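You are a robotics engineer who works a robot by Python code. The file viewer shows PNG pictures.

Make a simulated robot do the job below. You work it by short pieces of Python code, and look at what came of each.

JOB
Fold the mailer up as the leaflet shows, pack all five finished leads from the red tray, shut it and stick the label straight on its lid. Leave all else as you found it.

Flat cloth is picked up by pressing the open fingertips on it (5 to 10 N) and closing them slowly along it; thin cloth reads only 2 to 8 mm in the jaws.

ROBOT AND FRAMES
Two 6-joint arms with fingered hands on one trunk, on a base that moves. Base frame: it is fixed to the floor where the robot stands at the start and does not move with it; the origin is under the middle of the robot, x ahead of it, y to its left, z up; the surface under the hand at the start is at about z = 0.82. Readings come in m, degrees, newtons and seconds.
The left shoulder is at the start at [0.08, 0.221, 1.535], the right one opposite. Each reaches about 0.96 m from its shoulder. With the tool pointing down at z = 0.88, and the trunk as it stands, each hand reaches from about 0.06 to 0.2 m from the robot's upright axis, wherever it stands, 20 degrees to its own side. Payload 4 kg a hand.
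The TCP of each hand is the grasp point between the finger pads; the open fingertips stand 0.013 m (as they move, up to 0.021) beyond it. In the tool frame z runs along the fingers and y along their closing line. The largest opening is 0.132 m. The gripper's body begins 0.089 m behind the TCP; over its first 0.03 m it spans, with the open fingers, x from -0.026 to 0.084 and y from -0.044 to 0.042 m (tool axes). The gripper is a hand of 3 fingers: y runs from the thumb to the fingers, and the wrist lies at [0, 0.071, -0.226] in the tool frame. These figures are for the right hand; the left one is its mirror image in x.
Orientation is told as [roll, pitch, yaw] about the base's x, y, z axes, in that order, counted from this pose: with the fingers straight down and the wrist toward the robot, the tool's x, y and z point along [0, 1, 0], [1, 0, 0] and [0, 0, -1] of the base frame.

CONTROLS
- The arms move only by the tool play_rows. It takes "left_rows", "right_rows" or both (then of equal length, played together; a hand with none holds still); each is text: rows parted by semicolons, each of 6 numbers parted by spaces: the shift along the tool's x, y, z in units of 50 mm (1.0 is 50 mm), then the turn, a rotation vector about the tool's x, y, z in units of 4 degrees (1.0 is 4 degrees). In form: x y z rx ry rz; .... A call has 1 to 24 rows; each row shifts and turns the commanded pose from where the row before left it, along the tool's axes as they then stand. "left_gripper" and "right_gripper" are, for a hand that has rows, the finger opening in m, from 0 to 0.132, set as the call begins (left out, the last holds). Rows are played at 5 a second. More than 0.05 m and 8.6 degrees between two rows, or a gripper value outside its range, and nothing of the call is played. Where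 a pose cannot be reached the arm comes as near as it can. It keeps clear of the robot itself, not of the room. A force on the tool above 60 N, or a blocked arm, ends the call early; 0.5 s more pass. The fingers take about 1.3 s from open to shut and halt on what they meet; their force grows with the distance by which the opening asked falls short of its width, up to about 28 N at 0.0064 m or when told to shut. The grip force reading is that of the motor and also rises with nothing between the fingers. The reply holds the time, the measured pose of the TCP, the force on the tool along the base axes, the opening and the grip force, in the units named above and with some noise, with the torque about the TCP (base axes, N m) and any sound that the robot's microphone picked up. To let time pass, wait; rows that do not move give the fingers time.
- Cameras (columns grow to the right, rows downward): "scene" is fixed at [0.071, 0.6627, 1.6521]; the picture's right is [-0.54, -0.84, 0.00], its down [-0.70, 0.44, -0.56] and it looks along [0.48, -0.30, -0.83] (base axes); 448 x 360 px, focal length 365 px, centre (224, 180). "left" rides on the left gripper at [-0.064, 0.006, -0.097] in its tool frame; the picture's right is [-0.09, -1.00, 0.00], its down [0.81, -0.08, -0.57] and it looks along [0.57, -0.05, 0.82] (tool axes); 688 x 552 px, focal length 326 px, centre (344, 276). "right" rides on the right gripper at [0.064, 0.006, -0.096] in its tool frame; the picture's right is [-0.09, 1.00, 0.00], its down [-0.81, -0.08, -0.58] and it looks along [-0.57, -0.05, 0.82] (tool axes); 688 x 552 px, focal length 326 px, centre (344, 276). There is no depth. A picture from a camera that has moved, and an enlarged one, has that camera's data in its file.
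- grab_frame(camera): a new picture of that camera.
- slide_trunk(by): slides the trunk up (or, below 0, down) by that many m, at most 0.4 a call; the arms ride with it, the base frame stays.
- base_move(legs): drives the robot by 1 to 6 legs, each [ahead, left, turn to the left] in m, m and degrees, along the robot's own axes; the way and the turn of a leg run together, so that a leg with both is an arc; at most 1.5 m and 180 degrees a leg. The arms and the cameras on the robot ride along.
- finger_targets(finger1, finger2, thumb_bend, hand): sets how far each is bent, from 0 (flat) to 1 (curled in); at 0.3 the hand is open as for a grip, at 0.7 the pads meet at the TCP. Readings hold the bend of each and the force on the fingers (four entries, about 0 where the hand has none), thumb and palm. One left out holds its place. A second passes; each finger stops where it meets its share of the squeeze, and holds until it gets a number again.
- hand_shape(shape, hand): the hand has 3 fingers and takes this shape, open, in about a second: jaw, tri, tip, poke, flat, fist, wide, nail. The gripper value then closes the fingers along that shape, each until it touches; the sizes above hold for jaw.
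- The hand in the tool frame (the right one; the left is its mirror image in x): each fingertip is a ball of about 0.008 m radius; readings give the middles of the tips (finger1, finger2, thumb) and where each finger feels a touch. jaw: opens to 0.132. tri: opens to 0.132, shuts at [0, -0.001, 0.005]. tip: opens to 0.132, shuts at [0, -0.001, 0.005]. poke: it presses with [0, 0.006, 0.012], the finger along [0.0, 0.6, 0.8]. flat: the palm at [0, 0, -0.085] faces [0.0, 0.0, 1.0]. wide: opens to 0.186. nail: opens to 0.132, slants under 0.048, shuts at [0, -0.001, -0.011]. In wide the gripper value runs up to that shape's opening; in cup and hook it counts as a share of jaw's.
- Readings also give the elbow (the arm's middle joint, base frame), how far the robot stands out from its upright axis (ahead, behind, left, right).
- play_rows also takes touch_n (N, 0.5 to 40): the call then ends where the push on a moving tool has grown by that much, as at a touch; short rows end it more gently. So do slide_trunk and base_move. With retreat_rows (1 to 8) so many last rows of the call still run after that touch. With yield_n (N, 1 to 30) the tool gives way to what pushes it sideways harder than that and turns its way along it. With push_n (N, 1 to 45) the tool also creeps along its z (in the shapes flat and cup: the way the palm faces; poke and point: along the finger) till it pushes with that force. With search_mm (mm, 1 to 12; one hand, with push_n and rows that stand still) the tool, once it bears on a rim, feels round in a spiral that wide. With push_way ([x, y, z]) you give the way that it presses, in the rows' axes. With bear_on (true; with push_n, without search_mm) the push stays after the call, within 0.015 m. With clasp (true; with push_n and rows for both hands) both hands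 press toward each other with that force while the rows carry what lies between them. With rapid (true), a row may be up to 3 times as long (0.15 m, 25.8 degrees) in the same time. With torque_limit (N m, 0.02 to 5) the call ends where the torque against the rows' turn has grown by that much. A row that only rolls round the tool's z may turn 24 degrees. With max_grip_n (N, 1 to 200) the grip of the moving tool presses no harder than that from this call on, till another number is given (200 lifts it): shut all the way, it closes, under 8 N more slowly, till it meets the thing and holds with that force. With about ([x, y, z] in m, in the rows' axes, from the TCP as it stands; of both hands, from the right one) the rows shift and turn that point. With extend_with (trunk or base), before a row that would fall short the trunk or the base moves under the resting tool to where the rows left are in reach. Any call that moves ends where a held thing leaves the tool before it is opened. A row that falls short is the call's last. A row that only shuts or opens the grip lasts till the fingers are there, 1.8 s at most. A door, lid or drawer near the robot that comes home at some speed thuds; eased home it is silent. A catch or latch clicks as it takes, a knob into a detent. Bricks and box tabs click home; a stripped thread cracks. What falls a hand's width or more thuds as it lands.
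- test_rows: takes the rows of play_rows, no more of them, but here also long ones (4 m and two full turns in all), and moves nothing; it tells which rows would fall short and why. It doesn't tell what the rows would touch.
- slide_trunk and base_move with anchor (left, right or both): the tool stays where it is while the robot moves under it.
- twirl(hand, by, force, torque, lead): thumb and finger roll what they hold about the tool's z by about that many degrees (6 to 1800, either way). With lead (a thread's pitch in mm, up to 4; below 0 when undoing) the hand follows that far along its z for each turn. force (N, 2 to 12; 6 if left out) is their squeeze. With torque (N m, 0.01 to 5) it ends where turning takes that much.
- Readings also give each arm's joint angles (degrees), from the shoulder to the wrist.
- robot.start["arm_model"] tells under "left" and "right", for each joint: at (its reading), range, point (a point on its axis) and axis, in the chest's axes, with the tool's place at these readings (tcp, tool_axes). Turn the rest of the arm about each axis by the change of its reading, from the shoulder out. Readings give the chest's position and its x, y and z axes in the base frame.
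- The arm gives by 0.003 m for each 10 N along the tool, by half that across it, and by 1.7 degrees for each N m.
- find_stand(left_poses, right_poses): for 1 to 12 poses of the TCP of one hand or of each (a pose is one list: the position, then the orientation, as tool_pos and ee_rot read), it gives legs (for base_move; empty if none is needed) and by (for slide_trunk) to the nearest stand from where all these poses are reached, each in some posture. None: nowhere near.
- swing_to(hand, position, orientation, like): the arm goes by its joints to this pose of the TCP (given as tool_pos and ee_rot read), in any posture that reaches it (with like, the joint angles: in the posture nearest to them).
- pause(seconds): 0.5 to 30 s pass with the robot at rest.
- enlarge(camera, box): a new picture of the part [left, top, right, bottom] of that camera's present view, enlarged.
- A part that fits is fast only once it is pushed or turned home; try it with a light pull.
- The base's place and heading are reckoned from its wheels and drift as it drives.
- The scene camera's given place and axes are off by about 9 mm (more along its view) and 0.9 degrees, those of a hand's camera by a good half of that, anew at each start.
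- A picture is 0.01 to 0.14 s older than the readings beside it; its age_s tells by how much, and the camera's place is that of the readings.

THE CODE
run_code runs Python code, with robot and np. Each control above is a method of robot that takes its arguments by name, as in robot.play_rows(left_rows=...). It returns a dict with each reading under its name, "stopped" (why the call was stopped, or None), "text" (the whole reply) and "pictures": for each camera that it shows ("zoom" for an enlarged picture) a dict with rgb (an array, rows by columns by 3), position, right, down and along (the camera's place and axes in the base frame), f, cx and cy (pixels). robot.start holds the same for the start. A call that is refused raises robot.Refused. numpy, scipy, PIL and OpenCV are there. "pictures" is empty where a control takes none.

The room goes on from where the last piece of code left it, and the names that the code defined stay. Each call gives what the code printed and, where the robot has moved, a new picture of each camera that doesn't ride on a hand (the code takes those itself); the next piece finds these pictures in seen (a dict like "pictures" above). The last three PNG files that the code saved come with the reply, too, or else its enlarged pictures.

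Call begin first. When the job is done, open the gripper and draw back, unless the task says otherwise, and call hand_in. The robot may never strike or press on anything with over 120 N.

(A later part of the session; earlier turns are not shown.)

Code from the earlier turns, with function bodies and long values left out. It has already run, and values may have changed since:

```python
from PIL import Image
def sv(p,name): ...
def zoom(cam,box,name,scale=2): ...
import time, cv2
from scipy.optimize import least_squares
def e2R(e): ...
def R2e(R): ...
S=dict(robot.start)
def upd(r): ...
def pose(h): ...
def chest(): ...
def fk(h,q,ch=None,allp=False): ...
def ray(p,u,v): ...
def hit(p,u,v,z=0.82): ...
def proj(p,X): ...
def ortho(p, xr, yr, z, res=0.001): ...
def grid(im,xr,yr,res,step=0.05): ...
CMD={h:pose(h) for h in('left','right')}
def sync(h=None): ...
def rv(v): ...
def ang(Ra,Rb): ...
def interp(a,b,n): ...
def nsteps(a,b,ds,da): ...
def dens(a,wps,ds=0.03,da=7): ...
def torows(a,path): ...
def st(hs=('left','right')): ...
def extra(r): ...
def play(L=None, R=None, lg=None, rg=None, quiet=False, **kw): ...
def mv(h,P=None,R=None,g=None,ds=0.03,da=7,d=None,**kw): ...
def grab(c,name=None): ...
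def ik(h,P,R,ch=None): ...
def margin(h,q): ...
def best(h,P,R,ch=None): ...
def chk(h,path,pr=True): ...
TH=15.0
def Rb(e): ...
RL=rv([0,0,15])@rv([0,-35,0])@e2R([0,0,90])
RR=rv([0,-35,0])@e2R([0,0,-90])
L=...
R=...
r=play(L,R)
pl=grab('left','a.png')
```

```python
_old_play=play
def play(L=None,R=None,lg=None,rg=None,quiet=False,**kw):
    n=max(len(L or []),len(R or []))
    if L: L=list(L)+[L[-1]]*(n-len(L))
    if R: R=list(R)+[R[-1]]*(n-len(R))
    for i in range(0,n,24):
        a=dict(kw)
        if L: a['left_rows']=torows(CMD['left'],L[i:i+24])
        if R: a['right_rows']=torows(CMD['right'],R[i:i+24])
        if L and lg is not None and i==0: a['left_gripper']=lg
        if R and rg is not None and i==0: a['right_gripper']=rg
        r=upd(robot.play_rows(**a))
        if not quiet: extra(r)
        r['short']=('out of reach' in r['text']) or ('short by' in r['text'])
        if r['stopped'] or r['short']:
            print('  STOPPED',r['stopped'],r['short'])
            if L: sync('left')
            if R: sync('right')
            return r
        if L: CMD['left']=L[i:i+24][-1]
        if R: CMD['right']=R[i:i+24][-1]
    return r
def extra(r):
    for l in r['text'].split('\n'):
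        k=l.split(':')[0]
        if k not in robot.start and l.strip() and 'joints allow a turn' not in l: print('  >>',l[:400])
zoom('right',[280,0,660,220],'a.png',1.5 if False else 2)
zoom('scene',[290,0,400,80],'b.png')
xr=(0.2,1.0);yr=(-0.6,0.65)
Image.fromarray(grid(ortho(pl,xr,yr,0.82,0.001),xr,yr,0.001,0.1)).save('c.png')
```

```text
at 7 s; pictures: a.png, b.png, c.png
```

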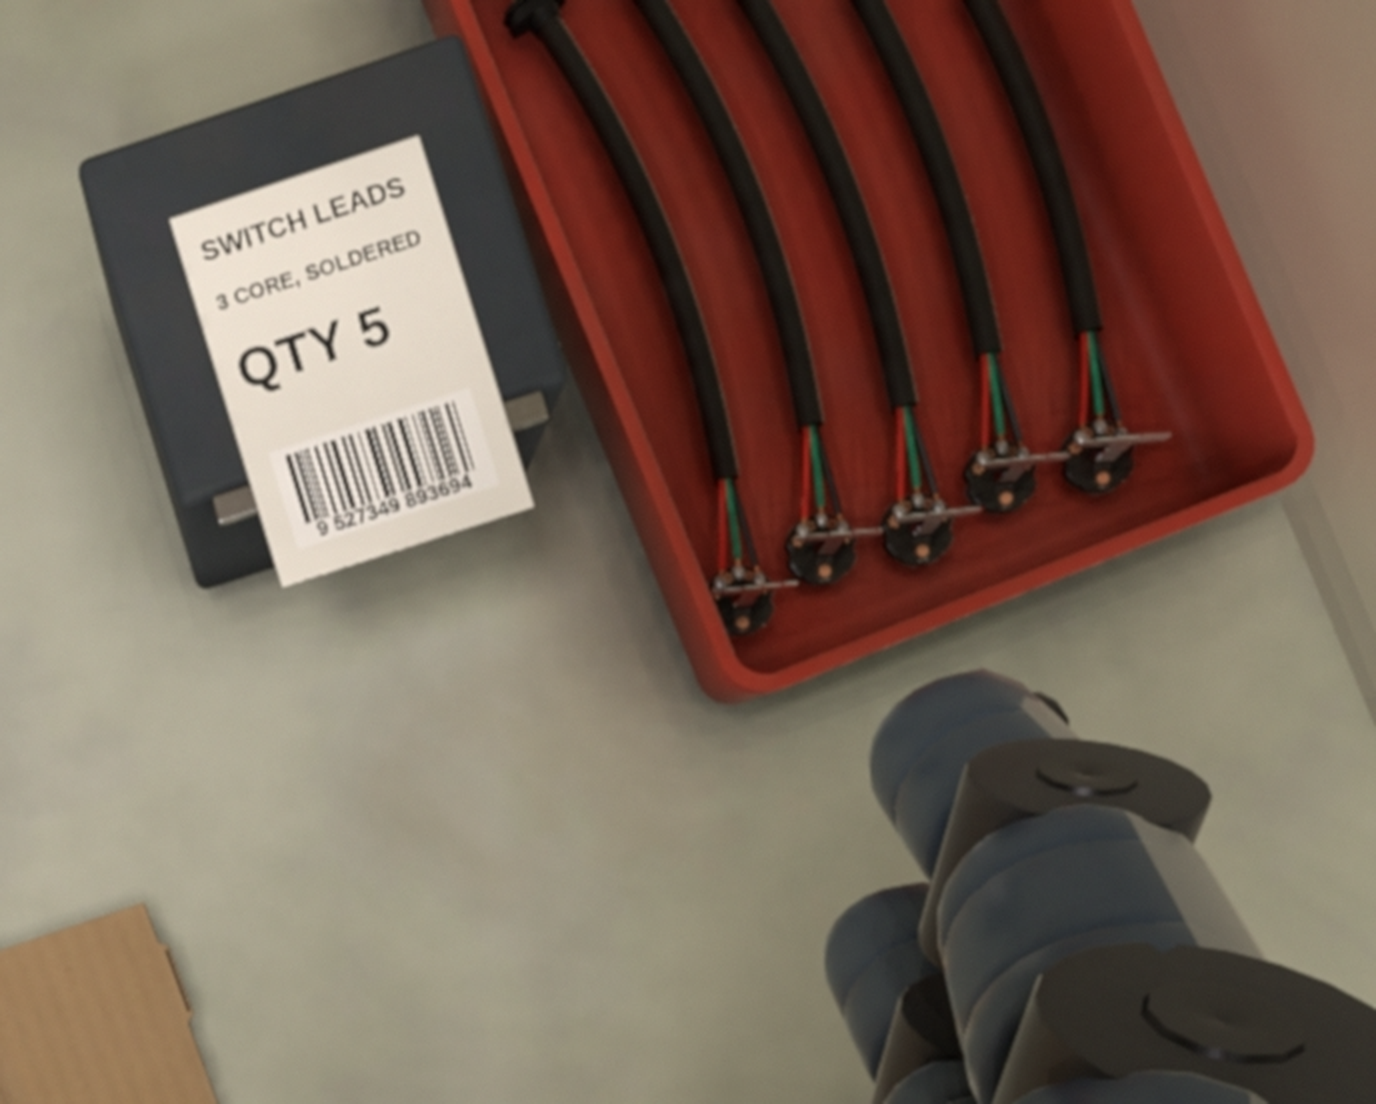

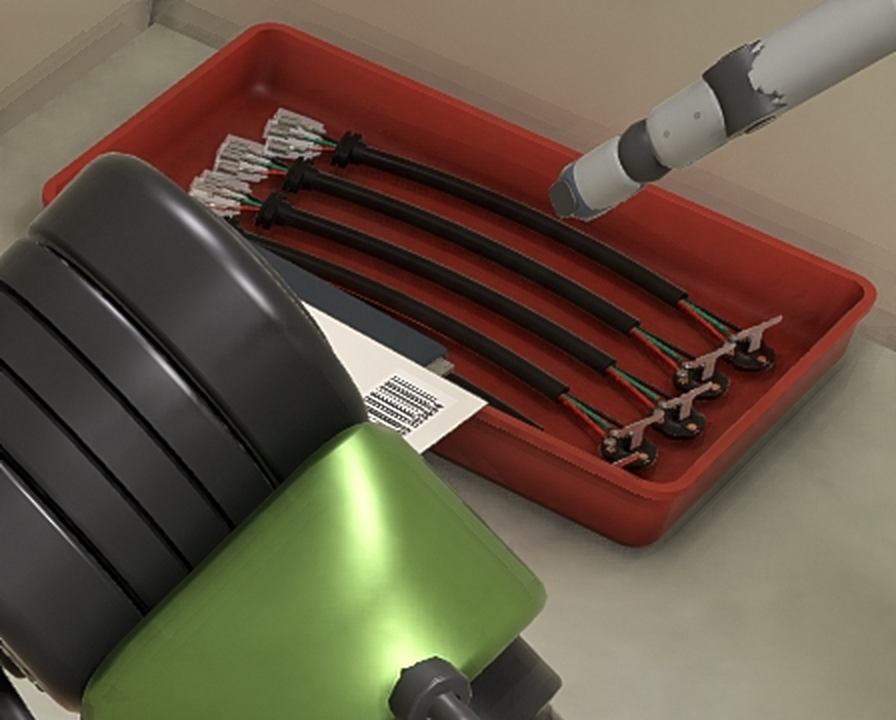

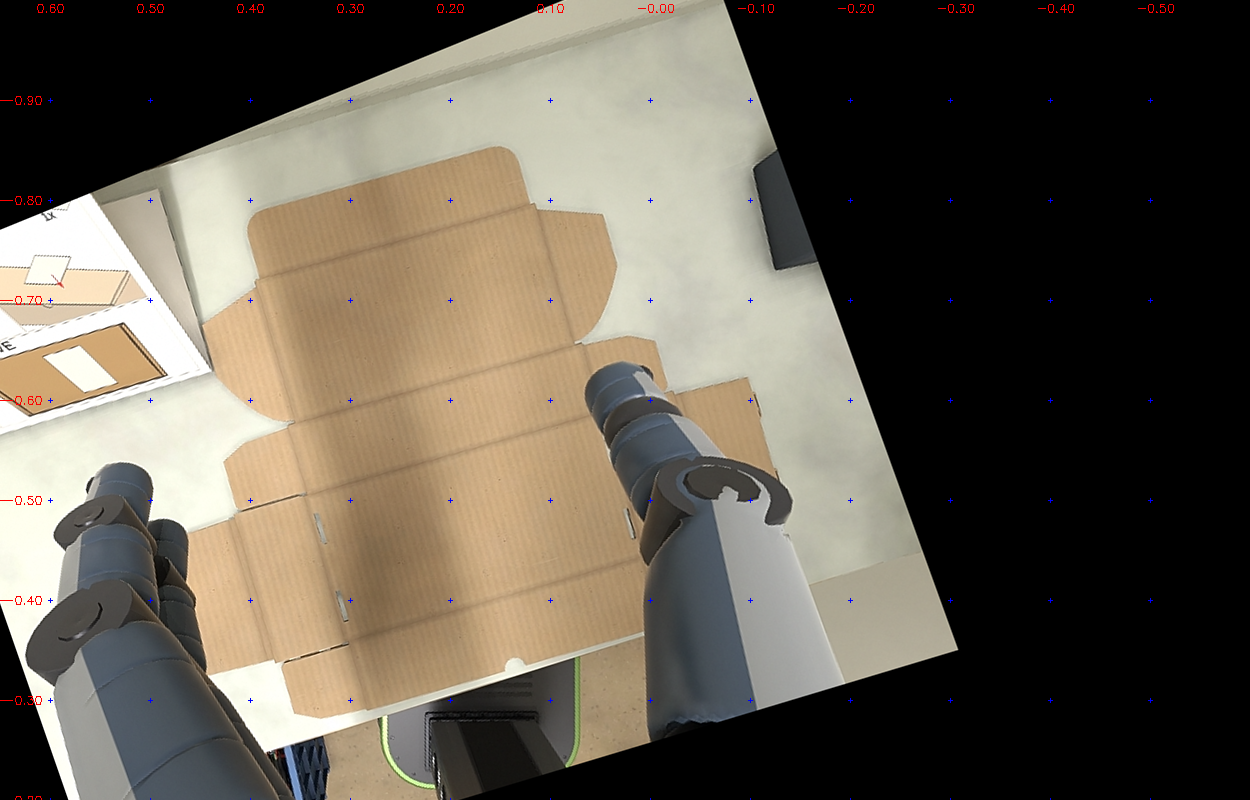

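```python
r=upd(robot.base_move(legs=[[-0.06,0.015,15]])); extra(r); sync(); st(); print(S['robot x, y, heading'])
RT=rv([0,0,TH])
def T(u,v,z): return RT@np.array([u,v,z],float)
def Ti(P): return RT.T@np.array(P,float)
VIEWS=[]
def view(h,name=None):
    p=grab(h,name); r=upd(robot.pause(seconds=0.5)); p['tool']=pose(h); p['hand']=h; VIEWS.append(p); return p
RLd=RT@rv([0,-35,0])@e2R([0,0,90]); RRd=RT@rv([0,-35,0])@e2R([0,0,-90])
L=dens(CMD['left'],[(T(0.52,0.2,1.12),RLd)]); R=dens(CMD['right'],[(T(0.52,-0.16,1.12),RRd)])
chk('left',L);chk('right',R); play(L,R); st()
pl=grab('left','a.png');pr=grab('right','b.png')
```

```text
left pos [0.3894, 0.4222, 1.1217] rot [-34.9, 0.3, 120.5] F [1.1, 0.4, 0.5] gap 0.1318 gf 0.0 q [16.3, -4.8, 0.0, 117.9, 41.5, -81.6, 81.4]
  right pos [0.5524, 0.0214, 1.1218] rot [35.4, 0.0, -74.7] F [-0.2, 0.2, 0.4] gap 0.1318 gf 0.1 q [0.0, 2.3, 0.0, 110.0, 40.7, -79.8, 81.7]
[-0.0605, 0.0044, 15.6]
left min margin 31.0 end q [  4.   1.   0. 111.  43. -83.  79.]
right min margin 31.6 end q [  5.   0.   0. 112.  43. -83.  78.]
  left pos [0.4531, 0.3264, 1.1196] rot [-34.9, 0.0, 104.9] F [0.2, 0.3, -0.8] gap 0.1318 gf 0.1 q [3.6, 0.5, 0.0, 111.9, 42.7, -82.9, 78.9]
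  right pos [0.5447, -0.0217, 1.1201] rot [34.9, -0.3, -75.3] F [0.2, -0.3, -0.2] gap 0.1318 gf 0.1 q [5.5, -0.3, 0.0, 112.9, 42.8, -83.4, 78.5]
at 11 s; pictures: scene, a.png, b.png
```

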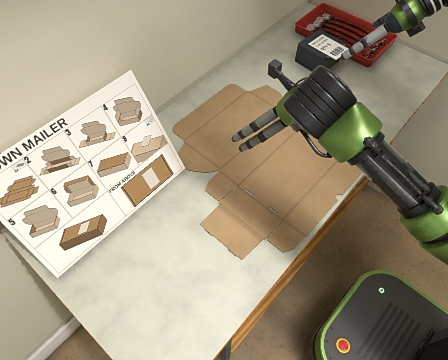

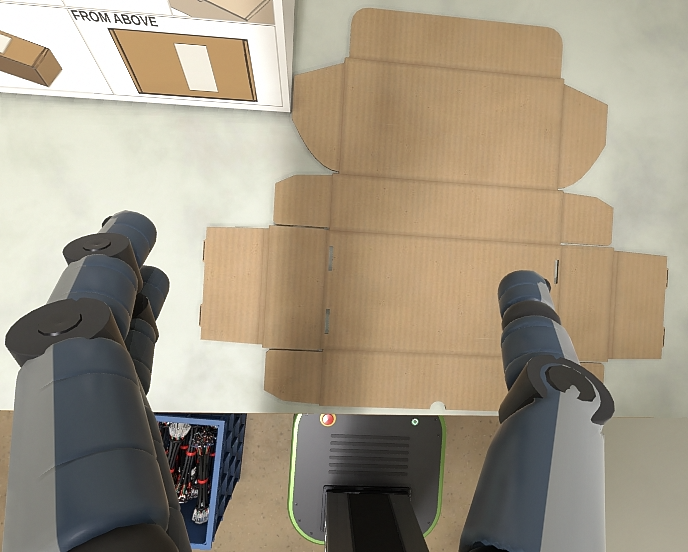

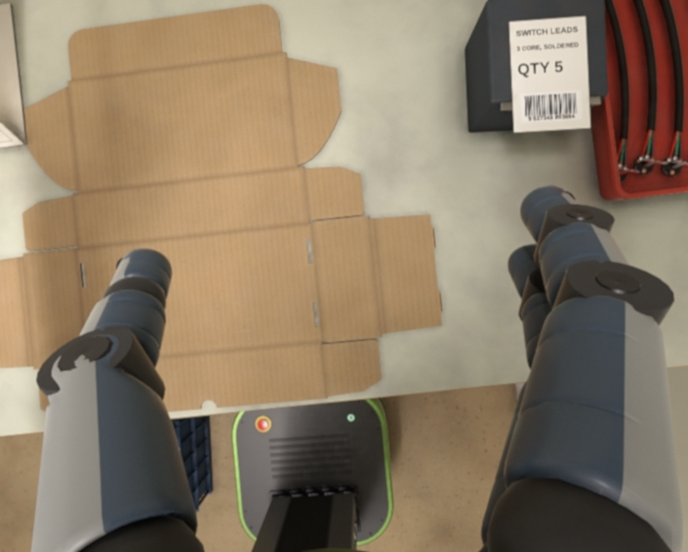

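```python
VIEWS=[]
view('left');view('right')
def Rl(pitch,yaw,roll=0): return RT@rv([roll,0,0])@rv([0,-pitch,0])@e2R([0,0,yaw])
sets=[((T(0.46,0.2,1.0),Rl(30,90)),(T(0.46,-0.13,1.0),Rl(30,-90))),
      ((T(0.50,0.22,1.02),rv([0,0,-35])@Rl(35,90)),(T(0.50,-0.16,1.02),rv([0,0,35])@Rl(35,-90))),
      ((T(0.58,0.20,1.0),Rl(15,90)),(T(0.58,-0.14,1.0),Rl(15,-90))),
      ((T(0.44,0.16,1.02),Rl(55,90,-10)),(T(0.44,-0.12,1.02),Rl(55,-90,10))),
      ((T(0.5,0.24,1.05),rv([0,0,20])@Rl(40,90)),(T(0.5,-0.18,1.05),rv([0,0,-20])@Rl(40,-90)))]
for a,b in sets:
    L=dens(CMD['left'],[a]);R=dens(CMD['right'],[b])
    if min(chk('left',L),chk('right',R))<2: continue
    play(L,R); robot.pause(seconds=0.5); view('left');view('right')
def orthoT(p,ur,vr,z,res=0.001):
    us=np.arange(ur[1],ur[0],-res); vs=np.arange(vr[1],vr[0],-res)
    U,V=np.meshgrid(us,vs,indexing='ij'); P=np.stack([U,V,np.full_like(U,z)],-1)@RT.T
    uv=proj(p,P).astype(np.float32)
    im=cv2.remap(np.asarray(p['rgb']).astype(np.uint8),uv[...,0]-.5,uv[...,1]-.5,cv2.INTER_CUBIC)
    im[((P-np.array(p['position']))@np.array(p['along']))<=0]=0
    return im
ims=[orthoT(p,(0.3,0.9),(-0.32,0.38),0.82,0.002) for p in VIEWS]
while len(ims)%4: ims.append(ims[0]*0)
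Image.fromarray(np.vstack([np.hstack(ims[i:i+4]) for i in range(0,len(ims),4)])).save('a.png')
```

```text
left min margin 34.0 end q [  4.  -8.   0. 102.  44. -74.  69.]
right min margin 33.8 end q [  1.  -9.   0. 103.  43. -71.  72.]
left min margin 10.7 end q [  14.    8.    0.   86.   51. -104.   36.]
right min margin 11.7 end q [  13.    7.    0.   88.   51. -103.   37.]
left min margin 14.4 end q [  3.  19.   0.  73.  41. -82.  79.]
right min margin 15.7 end q [  2.  19.   0.  74.  41. -81.  81.]
left min margin 36.5 end q [  2. -21.   0. 103.  72. -50.  37.]
right min margin 37.3 end q [  4. -21.   0. 103.  72. -51.  36.]
left min margin 39.6 end q [  2.  -9.   0. 107.  34. -55.  84.]
right min margin 39.0 end q [  0.  -9.   0. 108.  32. -54.  87.]
at 29 s; pictures: scene, a.png
```

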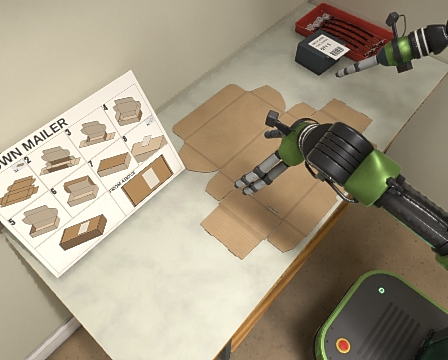

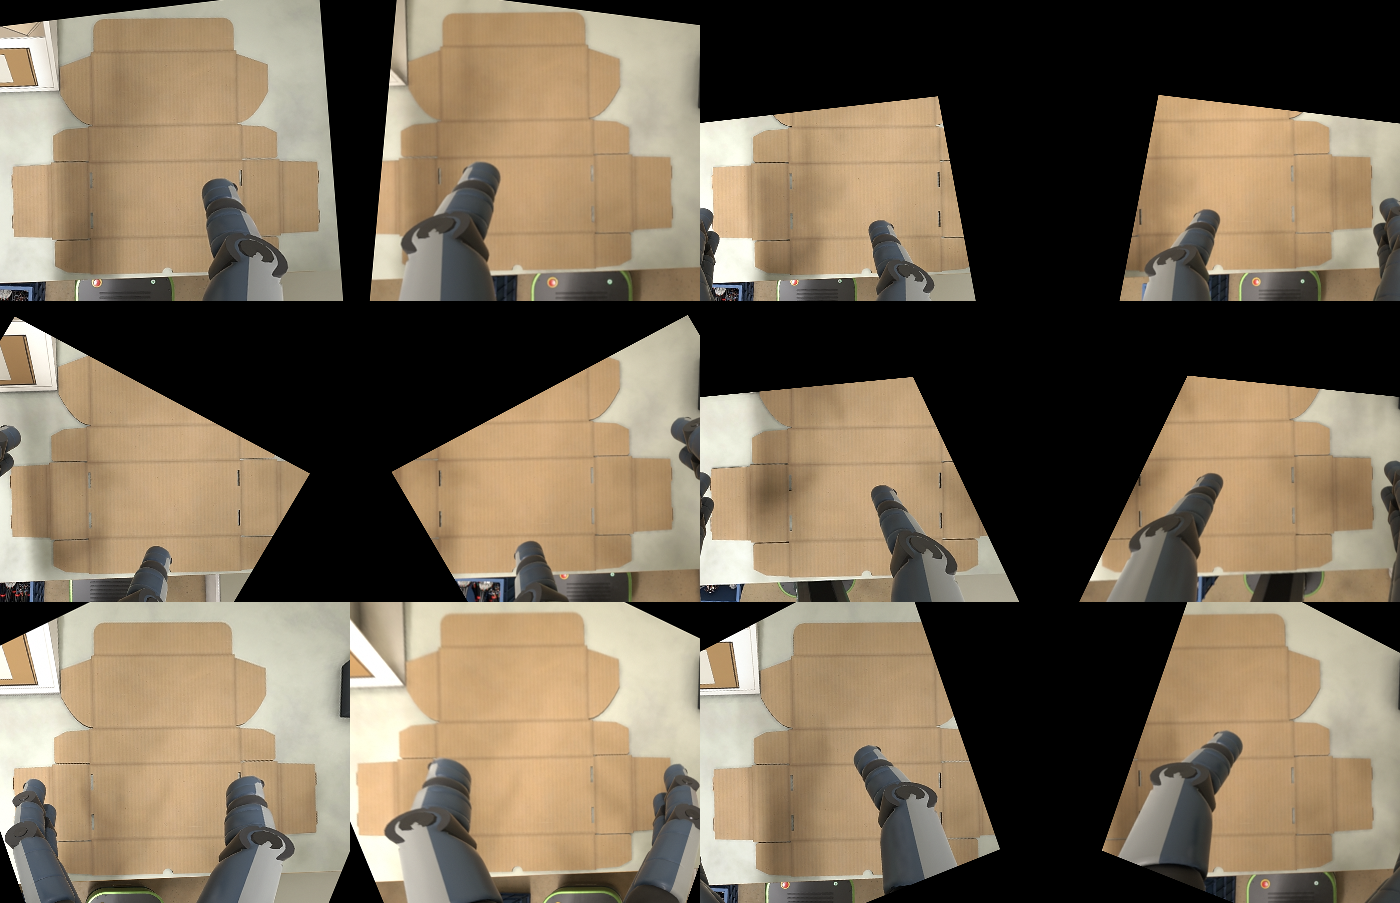

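```python
ur=(0.3,0.9);vr=(-0.32,0.38);res=0.001
def brown(im):
    f=im.astype(np.float32)+1; b=(f[...,0]-f[...,2])/f.sum(-1); return b
OR=[orthoT(p,ur,vr,0.82,res) for p in VIEWS]
ref=OR[0]; B=[brown(o) for o in OR]
# feature seeds (pixels in the 2mm picture of view 0)
seeds=np.array([[13,166],[13,236],[55,265],[66,272],[167,270],[54,133],[65,127],[88,125],[61,64],[93,52],[97,21],[230,21],[236,52],[267,64],[268,90],[243,126],[276,135],[318,162],[319,232],[53,163],[55,238],[277,160]])*2
obs=[]
for j,(c,r_) in enumerate(seeds):
    hw=14
    tpl=B[0][r_-hw:r_+hw+1,c-hw:c+hw+1]
    for i in range(len(VIEWS)):
        sw=hw+14
        if r_-sw<0 or c-sw<0: 
            sw=min(r_,c)
        win=B[i][r_-sw:r_+sw+1,c-sw:c+sw+1]; w0=OR[i][r_-sw:r_+sw+1,c-sw:c+sw+1]
        if (w0.sum(-1)==0).mean()>0.02: continue
        m=cv2.matchTemplate(win,tpl,cv2.TM_CCOEFF_NORMED); _,mx,_,(x,y)=cv2.minMaxLoc(m)
        if mx<0.93 or x in(0,m.shape[1]-1) or y in (0,m.shape[0]-1): continue
        dx=.5*(m[y,x-1]-m[y,x+1])/(m[y,x-1]-2*m[y,x]+m[y,x+1]); dy=.5*(m[y-1,x]-m[y+1,x])/(m[y-1,x]-2*m[y,x]+m[y+1,x])
        cc=c-sw+hw+x+dx; rr=r_-sw+hw+y+dy
        obs.append((i,j,proj(VIEWS[i],T(ur[1]-rr*res,vr[1]-cc*res,0.82))))
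print(len(obs))
def camR(p): return np.stack([p['right'],p['down'],p['along']],1)
def fixcam(p,c):
    q=dict(p); R=camR(p); q['position']=np.array(p['position'])+R@c[:3]; R=R@rv(c[3:6]); q['right'],q['down'],q['along']=R.T; return q
def resid(x,zfix=None):
    cs={'left':x[:6],'right':x[6:12]}; z=x[12] if zfix is None else zfix; pts=x[13:].reshape(-1,2)
    V=[fixcam(p,cs[p['hand']]) for p in VIEWS]
    e=[proj(V[i],T(pts[j,0],pts[j,1],z))-uv for i,j,uv in obs]
    return np.concatenate([np.ravel(e),x[0:3]/0.005,x[3:6]/0.5,x[6:9]/0.005,x[9:12]/0.5,[(x[12]-0.82)/0.02]])
x0=np.concatenate([np.zeros(12),[0.82],np.stack([ur[1]-seeds[:,1]*res,vr[1]-seeds[:,0]*res],1).ravel()])
sol=least_squares(resid,x0,loss='soft_l1',x_scale='jac'); print(sol.x[:13],np.sqrt(np.mean(sol.fun**2)),np.sqrt(np.mean(resid(x0)**2)))
print(np.sqrt(np.diag(np.linalg.pinv(sol.jac.T@sol.jac)))[:13])
```

```text
127
[ 0.004  -0.0069 -0.0075 -0.0718  0.0992 -0.1423  0.0001  0.0038 -0.0023  0.452   0.3947 -0.0302  0.8235] 0.5639879326443024 4.634399726171746
[0.001  0.0009 0.0009 0.1211 0.1039 0.0942 0.001  0.001  0.0009 0.1385 0.1073 0.0991 0.0006]
at 29 s; pictures: none, as the robot has not moved
```

```python
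CAL={'left':sol.x[:6].copy(),'right':sol.x[6:12].copy(),'scene':np.zeros(6)}
def grab(c,name=None):
    p=robot.grab_frame(camera=c)['pictures'][c]
    if name: sv(p,name)
    p=fixcam(p,CAL[c]); p['hand']=c
    return p
def zoom(cam,box,name,scale=1):
    r=robot.enlarge(camera=cam,box=box); p=r['pictures']['zoom']
    im=Image.fromarray(np.asarray(p['rgb']).astype(np.uint8))
    if scale!=1: im=im.resize((int(im.width*scale),int(im.height*scale)),Image.LANCZOS)
    if name: im.save(name)
    return fixcam(p,CAL[cam])
VC=[fixcam(p,CAL[p['hand']]) for p in VIEWS]
ur=(0.32,0.9);vr=(-0.29,0.38);res=0.0005
O=np.array([orthoT(p,ur,vr,0.8235,res) for p in VC]).astype(np.float32)
O[O.sum(-1)==0]=np.nan
import warnings; warnings.simplefilter('ignore')
M=np.nan_to_num(np.nanmedian(O,0)).astype(np.uint8)
Image.fromarray(grid(M,ur,vr,res,0.05)).save('a.png')
print(sol.x[13:].reshape(-1,2))
# touch table
Rd=Rl(0,-120)
path=dens(CMD['right'],[(T(0.44,-0.36,0.95),Rl(10,-110)),(T(0.44,-0.36,0.86),Rd)]); chk('right',path)
play(R=path,rg=0.0); st(['right']); print(S['right_fingertips'])
r=mv('right',d=[0,0,-0.04],ds=0.003,touch_n=3); st(['right']); print(S['right_fingertips'])
r=upd(robot.pause(seconds=1)); st(['right'])
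```

```text
[[ 0.5746  0.3526]
 [ 0.4326  0.3519]
 [ 0.3745  0.2672]
 [ 0.3606  0.2451]
 [ 0.3652  0.0411]
 [ 0.6411  0.2698]
 [ 0.6533  0.2483]
 [ 0.6576  0.201 ]
 [ 0.7803  0.2559]
 [ 0.8046  0.1916]
 [ 0.8666  0.1838]
 [ 0.8677 -0.0848]
 [ 0.8058 -0.0976]
 [ 0.7819 -0.1603]
 [ 0.7292 -0.1624]
 [ 0.6565 -0.1132]
 [ 0.6387 -0.179 ]
 [ 0.5845 -0.2648]
 [ 0.4425 -0.2673]
 [ 0.5808  0.2719]
 [ 0.4291  0.2671]
 [ 0.588  -0.1815]]
right min margin 24.5 end q [ 31.  14.   0.  57.  41. -76.  78.]
  right pos [0.519, -0.2336, 0.86] rot [-0.3, 0.1, -104.9] F [0.2, 0.2, -0.4] gap 0.0636 gf 0.1 q [30.9, 14.3, 0.0, 57.1, 41.6, -76.4, 77.5]
[[0.0125, 0.0396, 0.0054], [-0.0115, 0.0399, 0.0064], [-0.0002, -0.0402, 0.0057]]
  >> stopped in row 11 (right hand): the force on the tool changed by as much as was asked; the commanded pose now lies on the row's line, as far along as the tool got
  STOPPED stopped in row 11 (right hand): the force on the tool changed by as much as was asked; the commanded pose now lies on the row's line, as far along as the tool got False
  right pos [0.5196, -0.2343, 0.8317] rot [-0.2, 0.1, -104.9] F [0.7, 0.0, 1.8] gap 0.0002 gf 27.9 q [30.9, 17.4, 0.0, 47.5, 42.8, -71.5, 72.8]
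[[0.0122, 0.0025, 0.003], [-0.0121, 0.0025, 0.0032], [-0.0004, -0.0001, 0.0]]
  right pos [0.5192, -0.2342, 0.8318] rot [-0.2, 0.1, -104.9] F [-0.3, 0.4, 0.7] gap 0.0002 gf 28.4 q [30.9, 17.4, 0.0, 47.4, 42.9, -71.5, 72.8]
at 36 s; pictures: scene, a.png
```

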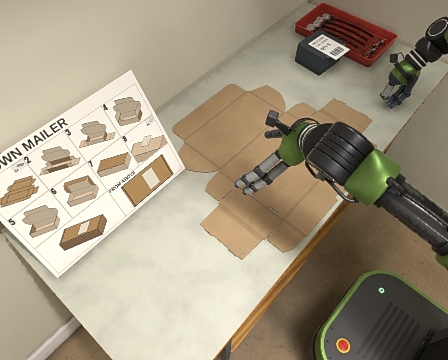

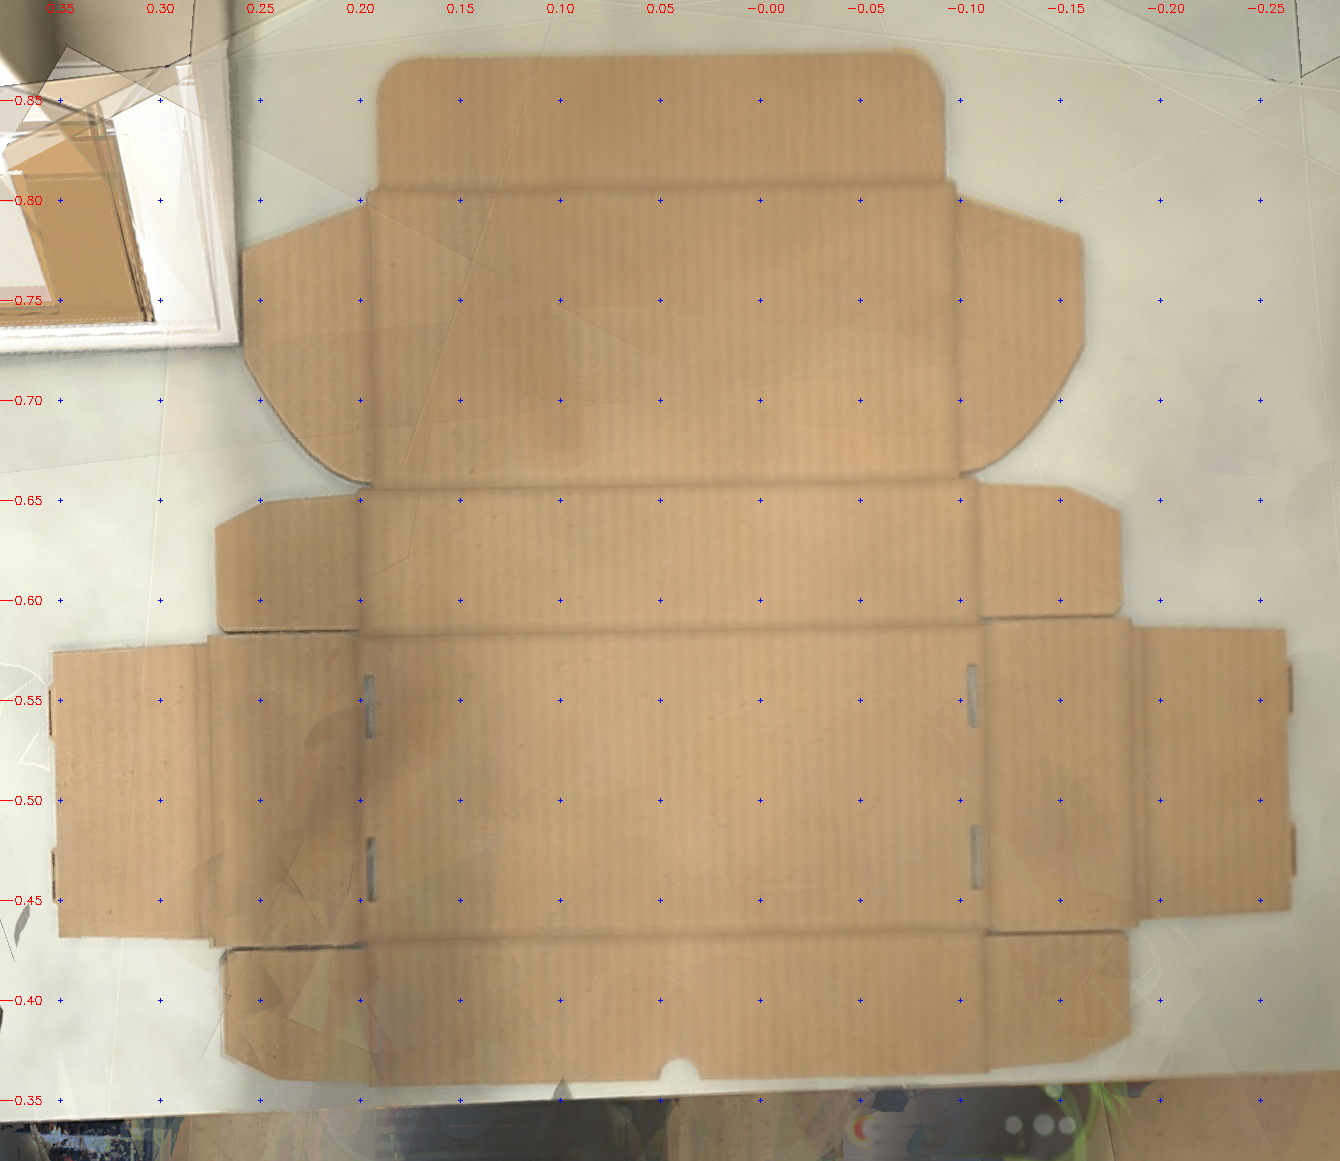

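```python
ZT=0.8206
mv('right',d=[0,0,0.08])
ps=seen['scene']
Pl=T(0.52,0.30,1.12); 
Rx=RT@rv([-20,0,0])@rv([0,-62,0])@e2R([0,0,90])
o=np.array(ps['position']); print(Rx.T@((Pl-o)/np.linalg.norm(Pl-o)))
path=dens(CMD['left'],[(Pl,Rx)]); chk('left',path); play(L=path)
ims=[]
def snap(tag):
    P,R=pose('left'); c=proj(ps,P+R@[0,0,-0.06]); box=[c[0]-56,c[1]-45,c[0]+56,c[1]+45]
    p=zoom('scene',[int(b) for b in box],None); im=np.ascontiguousarray(p['rgb']).astype(np.uint8); cv2.putText(im,tag,(5,20),0,.7,(255,0,0),2); ims.append(im)
    print(tag,S['left_fingertips'],S['left_bend'],S['left_finger_gap'])
snap('jaw open')
play(L=[CMD['left']],lg=0.03); snap('jaw .03')
play(L=[CMD['left']],lg=0.0); snap('jaw 0')
for s in('poke','flat','fist','nail'):
    upd(robot.hand_shape(shape=s,hand='left')); snap(s)
play(L=[CMD['left']],lg=0.04); snap('nail .04')
play(L=[CMD['left']],lg=0.0); snap('nail 0')
upd(robot.hand_shape(shape='wide',hand='left')); snap('wide')
upd(robot.finger_targets(finger1=0,finger2=0,thumb_bend=0,hand='left')); snap('all 0')
upd(robot.finger_targets(finger1=0.6,finger2=0.3,thumb_bend=1,hand='left')); snap('.6 .3 1')
upd(robot.hand_shape(shape='jaw',hand='left'))
Image.fromarray(np.vstack([np.hstack(ims[i:i+4]) for i in range(0,12,4)])).save('a.png')
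```

```text
[ 0.5972 -0.1765  0.7824]
left min margin 38.7 end q [ 27.  -6.   0. 100.  82. -76.  39.]
jaw open [[-0.0117, 0.0738, 0.0048], [0.0121, 0.0743, 0.0045], [-0.0006, -0.0748, 0.0041]] [0.3, 0.3, 0.3] 0.1318
  >> left_mean force: [0.04, -0.1, 0.08]
  >> right_mean force: [0.05, -0.08, 0.06]
jaw .03 [[-0.0121, 0.023, 0.005], [0.0116, 0.0231, 0.0048], [0.0007, -0.024, 0.0039]] [0.61, 0.61, 0.6] 0.0309
  >> left_mean force: [-0.02, 0.02, 0.04]
  >> right_mean force: [0.26, 0.03, -0.15]
jaw 0 [[-0.012, 0.0019, 0.0037], [0.0125, 0.0016, 0.0042], [-0.0001, -0.0051, 0.0029]] [0.72, 0.72, 0.71] 0.0002
poke [[-0.0116, 0.0147, -0.0208], [0.0123, 0.0138, -0.0212], [-0.0004, 0.0266, -0.0121]] [0.74, 0.74, 0.7] 0.0002
flat [[-0.0124, 0.0123, 0.0142], [0.0123, 0.0122, 0.014], [0.0009, 0.0201, 0.0034]] [0.63, 0.63, 0.09] 0.126
fist [[-0.0126, -0.0338, -0.0743], [0.0115, -0.0361, -0.0749], [0.0001, 0.0007, 0.0073]] [1.0, 1.0, 0.7] 0.0002
nail [[-0.0109, -0.0455, -0.0329], [0.0119, -0.0461, -0.0319], [-0.0002, -0.0323, 0.0128]] [0.99, 0.99, 0.31] 0.0582
  >> left_mean force: [-0.02, -0.2, 0.06]
  >> right_mean force: [0.06, -0.11, -0.09]
nail .04 [[-0.0123, 0.0272, -0.0118], [0.0119, 0.0266, -0.0107], [0.0002, -0.0284, -0.011]] [0.62, 0.62, 0.48] 0.0389
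  >> left_mean force: [-0.1, -0.07, 0.14]
  >> right_mean force: [-0.14, -0.11, -0.04]
nail 0 [[-0.0123, 0.0038, -0.0128], [0.0121, 0.0021, -0.0121], [-0.0002, -0.0006, -0.0153]] [0.77, 0.77, 0.63] 0.0
wide [[-0.0115, 0.0983, -0.0096], [0.0122, 0.0954, -0.0073], [0.0004, -0.0994, -0.0111]] [0.06, 0.1, 0.2] 0.1846
all 0 [[-0.0117, 0.1037, -0.0131], [0.0119, 0.102, -0.0114], [0.0004, -0.1046, -0.0151]] [0.0, 0.01, 0.02] 0.1929
.6 .3 1 [[-0.0115, 0.0435, 0.0114], [0.0121, 0.074, 0.0055], [0.0005, -0.0012, 0.003]] [0.47, 0.3, 0.7] 0.033
at 58 s; pictures: scene, a.png
```

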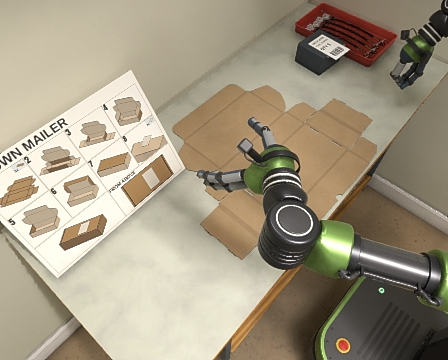

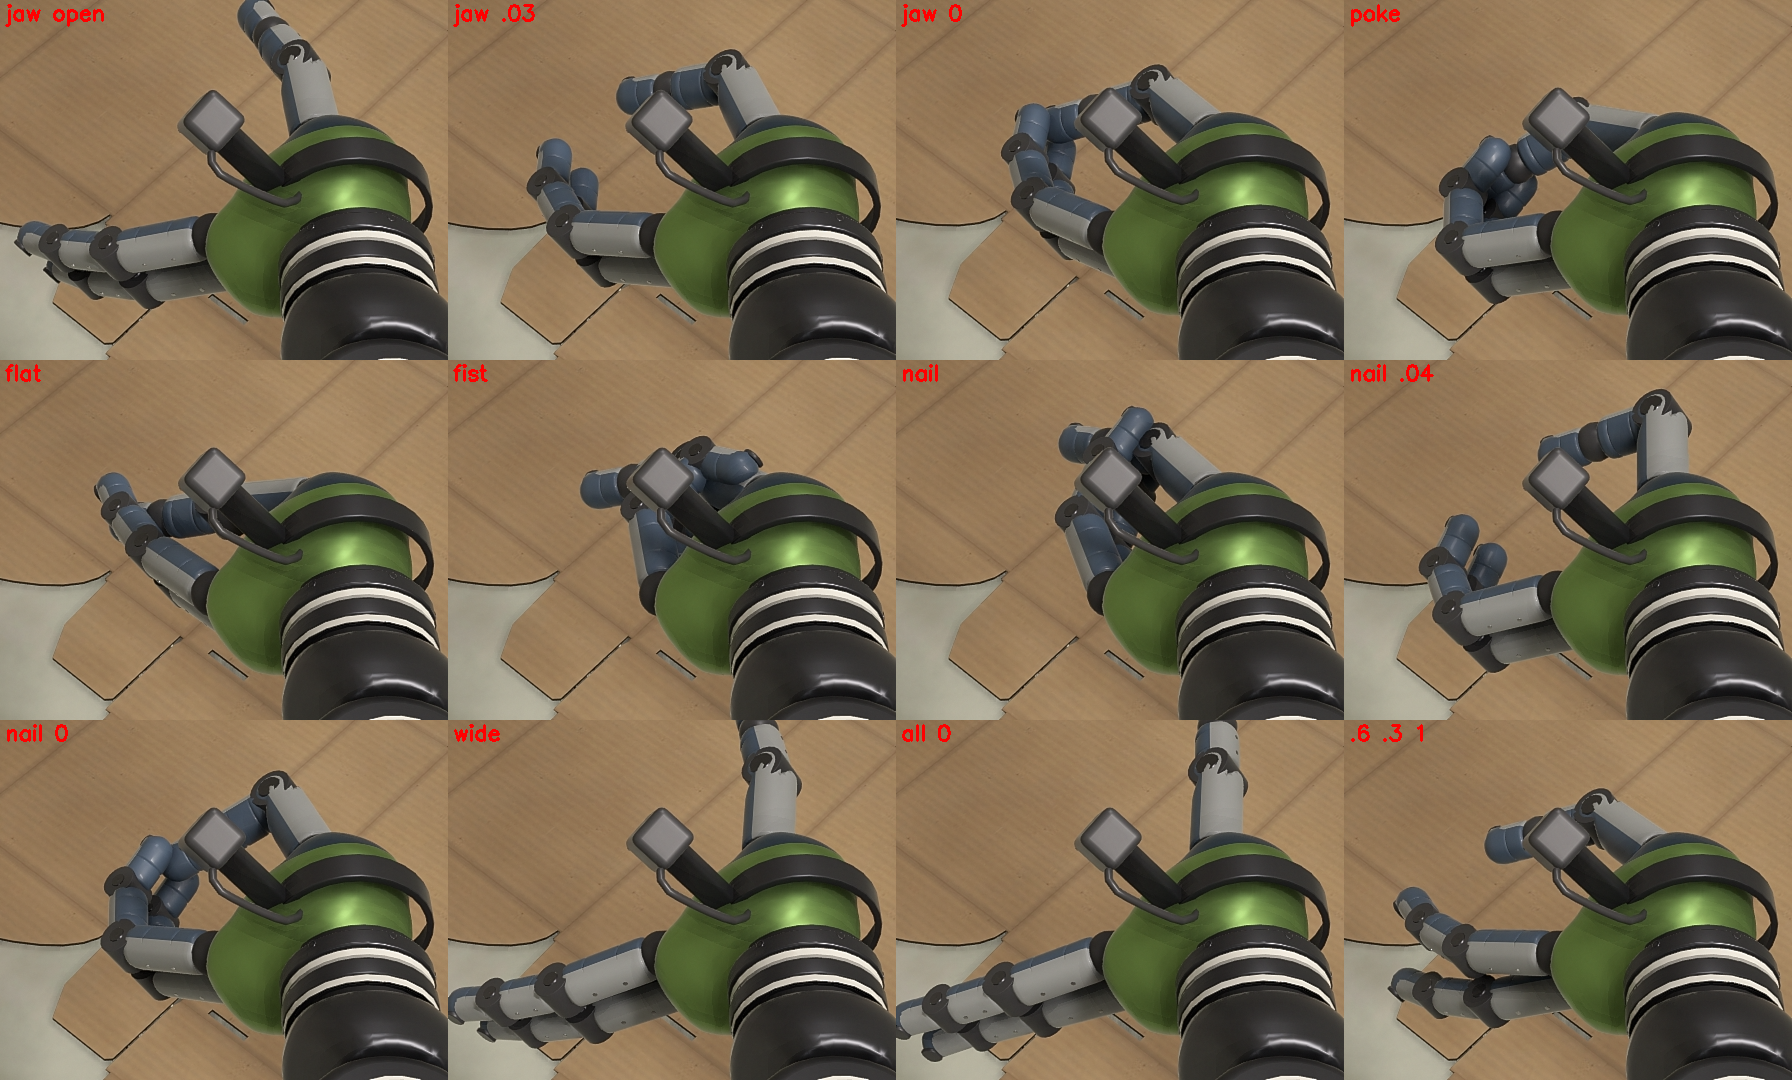

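```python
def both(a=None,b=None,ds=0.03,da=7,wl=None,wr=None,check=True,**kw):
    # straight moves of both hands in the same number of rows
    if a is not None and b is not None and not wl and not wr:
        n=max(nsteps(CMD['left'],a,ds,da),nsteps(CMD['right'],b,ds,da)); L=interp(CMD['left'],a,n); R=interp(CMD['right'],b,n)
    else:
        L=dens(CMD['left'],(wl or [])+[a],ds,da) if a is not None else None
        R=dens(CMD['right'],(wr or [])+[b],ds,da) if b is not None else None
    if check:
        for h,p in(('left',L),('right',R)):
            if p:
                m=chk(h,p,False)
                if m<1: raise Exception('margin %s %.1f %s'%(h,m,[round(best(h,*x)[1]) for x in p]))
    return play(L,R,**kw)
def stT(hs=('left','right')):
    for h in hs:
        print(' ',h,'T',Ti(S[h+'_tool_pos']),'F',np.round(Ti(S[h+'_ft_force']),1),'gap',S[h+'_finger_gap'],'gf',S[h+'_gripper_force'],'q',np.round(S[h+'_joint angles']).astype(int).tolist())
def wait(n=3,hs=('left','right'),**kw):
    return play([CMD['left']]*n if 'left' in hs else None,[CMD['right']]*n if 'right' in hs else None,**kw)
def mF(r,h): return np.round(Ti(r[h+'_mean force']),2)
wait(5,('left',),lg=0.132); print(S['left_fingertips'])
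RLh=Rl(0,110); RRh=Rl(0,-110)
both((T(0.51,0.15,0.9),RLh),(T(0.51,-0.06,0.9),RRh),lg=0.0,rg=0.0); 
both((T(0.51,0.15,0.845),RLh),(T(0.51,-0.06,0.845),RRh)); stT(); print(S['left_fingertips'],S['right_fingertips'])
for h in('left','right'):
    mv(h,d=[0,0,-0.02],ds=0.002,touch_n=3,quiet=True); stT([h])
r=wait(4); print(mF(r,'left'),mF(r,'right'))
```

```text
>> left_mean force: [0.08, -0.06, -0.17]
  >> right_mean force: [-0.01, -0.11, -0.03]
[[-0.0123, 0.0734, 0.0062], [0.0121, 0.074, 0.0055], [-0.0011, -0.0748, 0.0047]]
  left T [0.5122 0.1505 0.8439] F [-0.2 -0.1  0.8] gap 0.0 gf 28.0 q [-4, 21, 0, 44, 45, -57, 91]
  right T [ 0.5114 -0.0583  0.8471] F [-0.4 -0.7  0.8] gap 0.0002 gf 27.4 q [-9, 21, 0, 45, 44, -53, 96]
[[-0.012, 0.0016, 0.0026], [0.0117, 0.0012, 0.0037], [0.0003, 0.0018, 0.0004]] [[0.0122, 0.0025, 0.003], [-0.0121, 0.0025, 0.0032], [-0.0004, -0.0001, 0.0]]
  STOPPED stopped in row 8 (left hand): the force on the tool changed by as much as was asked; the commanded pose now lies on the row's line, as far along as the tool got False
  left T [0.5113 0.15   0.8346] F [-0.1  0.1  0.9] gap 0.0 gf 28.5 q [-4, 23, 0, 40, 46, -55, 89]
  STOPPED stopped in row 8 (right hand): the force on the tool changed by as much as was asked; the commanded pose now lies on the row's line, as far along as the tool got False
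  right T [ 0.512  -0.0581  0.8349] F [-0.1 -0.3  1.4] gap 0.0002 gf 28.0 q [-9, 23, 0, 40, 46, -50, 93]
  >> left_mean force: [0.14, 0.29, 0.66]
  >> right_mean force: [0.24, -0.04, 0.95]
[0.21 0.24 0.66] [ 0.22 -0.1   0.95]
at 71 s; pictures: scene
```

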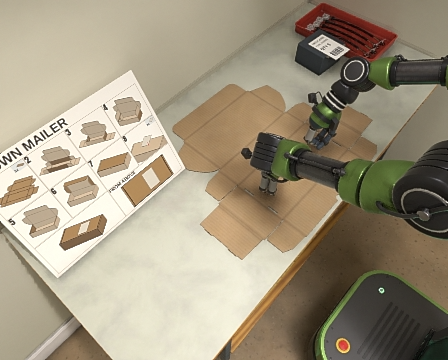

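```python
def sh(h,du=0,dv=0,dz=0): return (CMD[h][0]+T(du,dv,dz),CMD[h][1])
both(sh('left',dz=-0.0015),sh('right',dz=-0.0015),quiet=True); r=wait(3,quiet=True); print(mF(r,'left'),mF(r,'right'))
both(sh('left',-0.055,-0.012),sh('right',-0.055,-0.012),ds=0.005,quiet=True); stT()
r=wait(3,quiet=True); print(mF(r,'left'),mF(r,'right'))
both(None,sh('right',dz=0.06),quiet=True)
both(None,(T(0.42,-0.17,1.0),Rl(35,-90)),rg=0.132,quiet=True)
wait(3,('right',),quiet=True)
pr=grab('right','a.png')
def top(p,name,ur=(0.24,0.7),vr=(-0.33,0.38),z=0.8235,res=0.0007):
    Image.fromarray(grid(orthoT(p,ur,vr,z,res),ur,vr,res,0.05)).save(name)
top(pr,'b.png')
```

```text
[0.26 0.2  2.58] [ 0.56 -0.44  2.93]
  left T [0.4582 0.1367 0.8345] F [0.9 0.5 1.7] gap 0.0 gf 27.8 q [-6, 11, 0, 57, 43, -57, 95]
  right T [ 0.4556 -0.0699  0.834 ] F [0.2 1.  2.9] gap 0.0002 gf 27.6 q [-8, 10, 0, 58, 43, -55, 98]
[ 0.84 -0.02  2.21] [0.13 1.08 2.66]
at 79 s; pictures: scene, a.png, b.png
```

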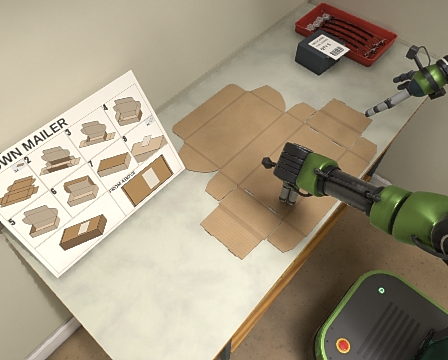

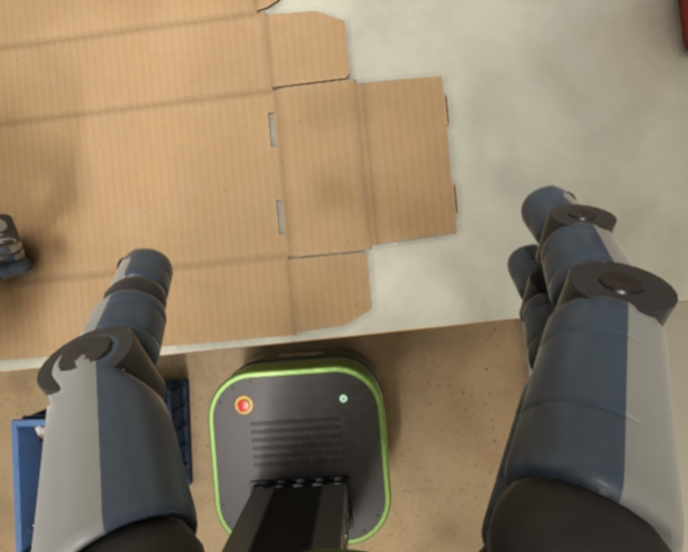

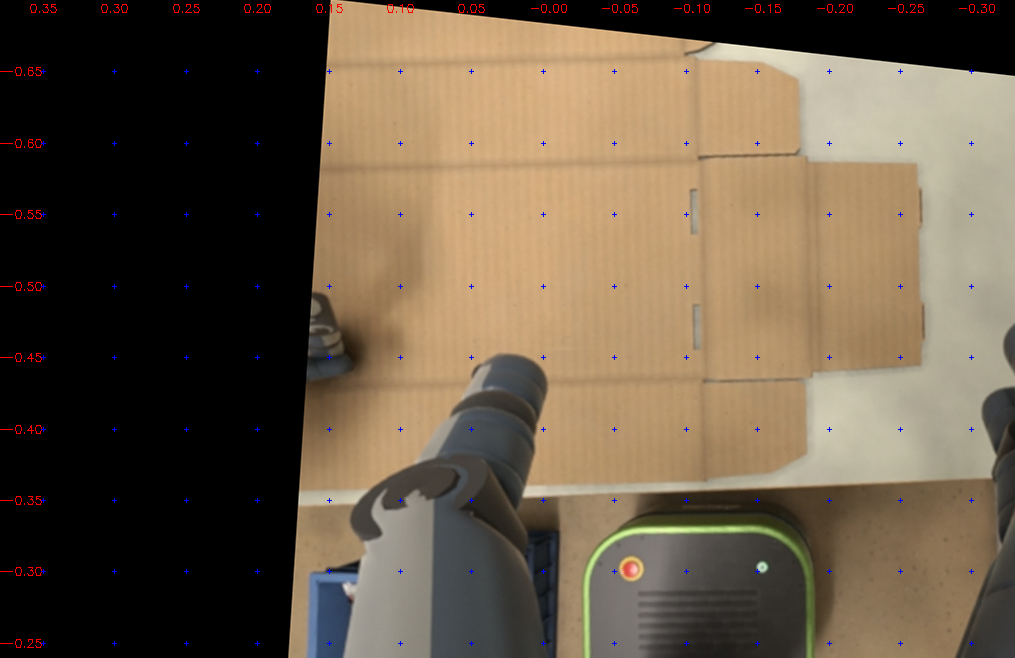

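```python
mv('left',d=[0,0,0.04],quiet=True)
RLh=Rl(0,100); RRh=Rl(0,-100)
both((T(0.52,0.15,0.87),RLh),(T(0.52,-0.06,0.87),RRh),lg=0.1,rg=0.1,quiet=True); wait(3,quiet=True)
print(S['left_fingertips'],S['right_fingertips'])
both((T(0.52,0.15,0.848),RLh),(T(0.52,-0.06,0.848),RRh),quiet=True)
for h in('left','right'):
    mv(h,d=[0,0,-0.02],ds=0.002,touch_n=3,quiet=True); stT([h])
r=wait(8,quiet=True,push_n=8); stT(); print(S['left_fingertips'],S['right_fingertips']); sync()
r=both(sh('left',-0.02,-0.004),sh('right',-0.02,-0.004),ds=0.003,quiet=True,push_n=8); stT(); sync()
print(r['text'])
pr=grab('right','a.png')
```

```text
[[-0.012, 0.0579, 0.0047], [0.0125, 0.0568, 0.0053], [-0.0006, -0.0599, 0.0036]] [[0.0117, 0.0583, 0.0045], [-0.0118, 0.058, 0.0048], [0.0001, -0.0582, 0.0042]]
  STOPPED stopped in row 9 (left hand): the force on the tool changed by as much as was asked; the commanded pose now lies on the row's line, as far along as the tool got False
  left T [0.5226 0.1504 0.8361] F [ 0.2 -0.4  0.2] gap 0.099 gf 0.1 q [-3, 29, 0, 30, 47, -58, 77]
  STOPPED stopped in row 8 (right hand): the force on the tool changed by as much as was asked; the commanded pose now lies on the row's line, as far along as the tool got False
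  right T [ 0.5189 -0.0598  0.8352] F [0.  0.1 0.5] gap 0.1002 gf 0.0 q [-8, 28, 0, 32, 48, -56, 81]
  left T [0.5207 0.1501 0.8361] F [-1.6 -0.1  7.3] gap 0.1009 gf 5.5 q [-4, 30, 0, 27, 47, -58, 77]
  right T [ 0.5187 -0.0603  0.8348] F [-1.6  1.   9. ] gap 0.1002 gf 0.1 q [-8, 29, 0, 30, 48, -55, 81]
[[-0.0121, 0.0579, 0.006], [0.0115, 0.0576, 0.0061], [-0.0006, -0.0599, 0.0036]] [[0.0117, 0.0583, 0.0045], [-0.0118, 0.058, 0.0048], [0.0001, -0.0582, 0.0042]]
  left T [0.5059 0.1466 0.8366] F [2.9 1.8 8.1] gap 0.0993 gf 0.7 q [-4, 24, 0, 39, 46, -60, 80]
  right T [ 0.4998 -0.0643  0.8365] F [3.2 0.8 7.8] gap 0.1014 gf 0.1 q [-8, 22, 0, 40, 45, -58, 84]
t: 92.4
left_tool_pos: [0.4507, 0.2725, 0.8366]
left_ee_rot: [-0.5, -0.2, 114.8]
left_ft_force: [2.3, 2.5, 8.1]
left_moment: [0.11, 0.02, -0.05]
left_finger_gap: 0.0993
left_gripper_force: 0.7
left_shape: jaw
left_bend: [0.4, 0.4, 0.39]
left_finger forces: [1.6, 3.0, 0.0, 0.0, 3.0, 0.0]
left_fingertips: [[-0.0127, 0.058, 0.0049], [0.0115, 0.0564, 0.0045], [-0.0007, -0.0581, 0.0057]]
left_touch: [[-0.0089, 0.0616, 0.0148], [0.0132, 0.0613, 0.0143], [0.0023, -0.064, 0.0129]]
left_joint angles: [-4.0, 23.5, 0.0, 38.9, 45.6, -60.5, 80.4]
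left_elbow: [0.1364, 0.2737, 1.2581]
right_tool_pos: [0.4994, 0.0672, 0.8365]
right_ee_rot: [0.4, -0.6, -84.7]
right_ft_force: [2.9, 1.6, 7.8]
right_moment: [-0.36, 0.04, 0.1]
right_finger_gap: 0.1014
right_gripper_force: 0.1
right_shape: jaw
right_bend: [0.39, 0.39, 0.39]
right_finger forces: [0.0, 7.4, 0.0, 0.1, 1.4, 0.0]
right_fingertips: [[0.0117, 0.0583, 0.0045], [-0.0125, 0.0594, 0.0051], [0.0001, -0.0582, 0.0042]]
right_touch: [-, [-0.0136, 0.062, 0.0134], [-0.0042, -0.0638, 0.0133]]
right_joint angles: [-7.7, 22.5, 0.0, 40.4, 45.4, -58.0, 84.2]
right_elbow: [0.2385, -0.1147, 1.2546]
left joints allow a turn about the tool's z of: [20.0, -60.0]
right joints allow a turn about the tool's z of: [60.0, -20.0]
trunk travel left (down, up): [-0.837, 0.003]
robot x, y, heading: [-0.0603, 0.0044, 15.5]
stands out: [0.651, 0.29, 0.298, 0.301]
chest position: [-0.0587, 0.007, 1.5839]
chest axes: [[0.9639, 0.2663, -0.0019], [-0.2663, 0.9639, -0.0002], [0.0017, 0.0007, 1.0]]
at 92 s; pictures: scene, a.png
```

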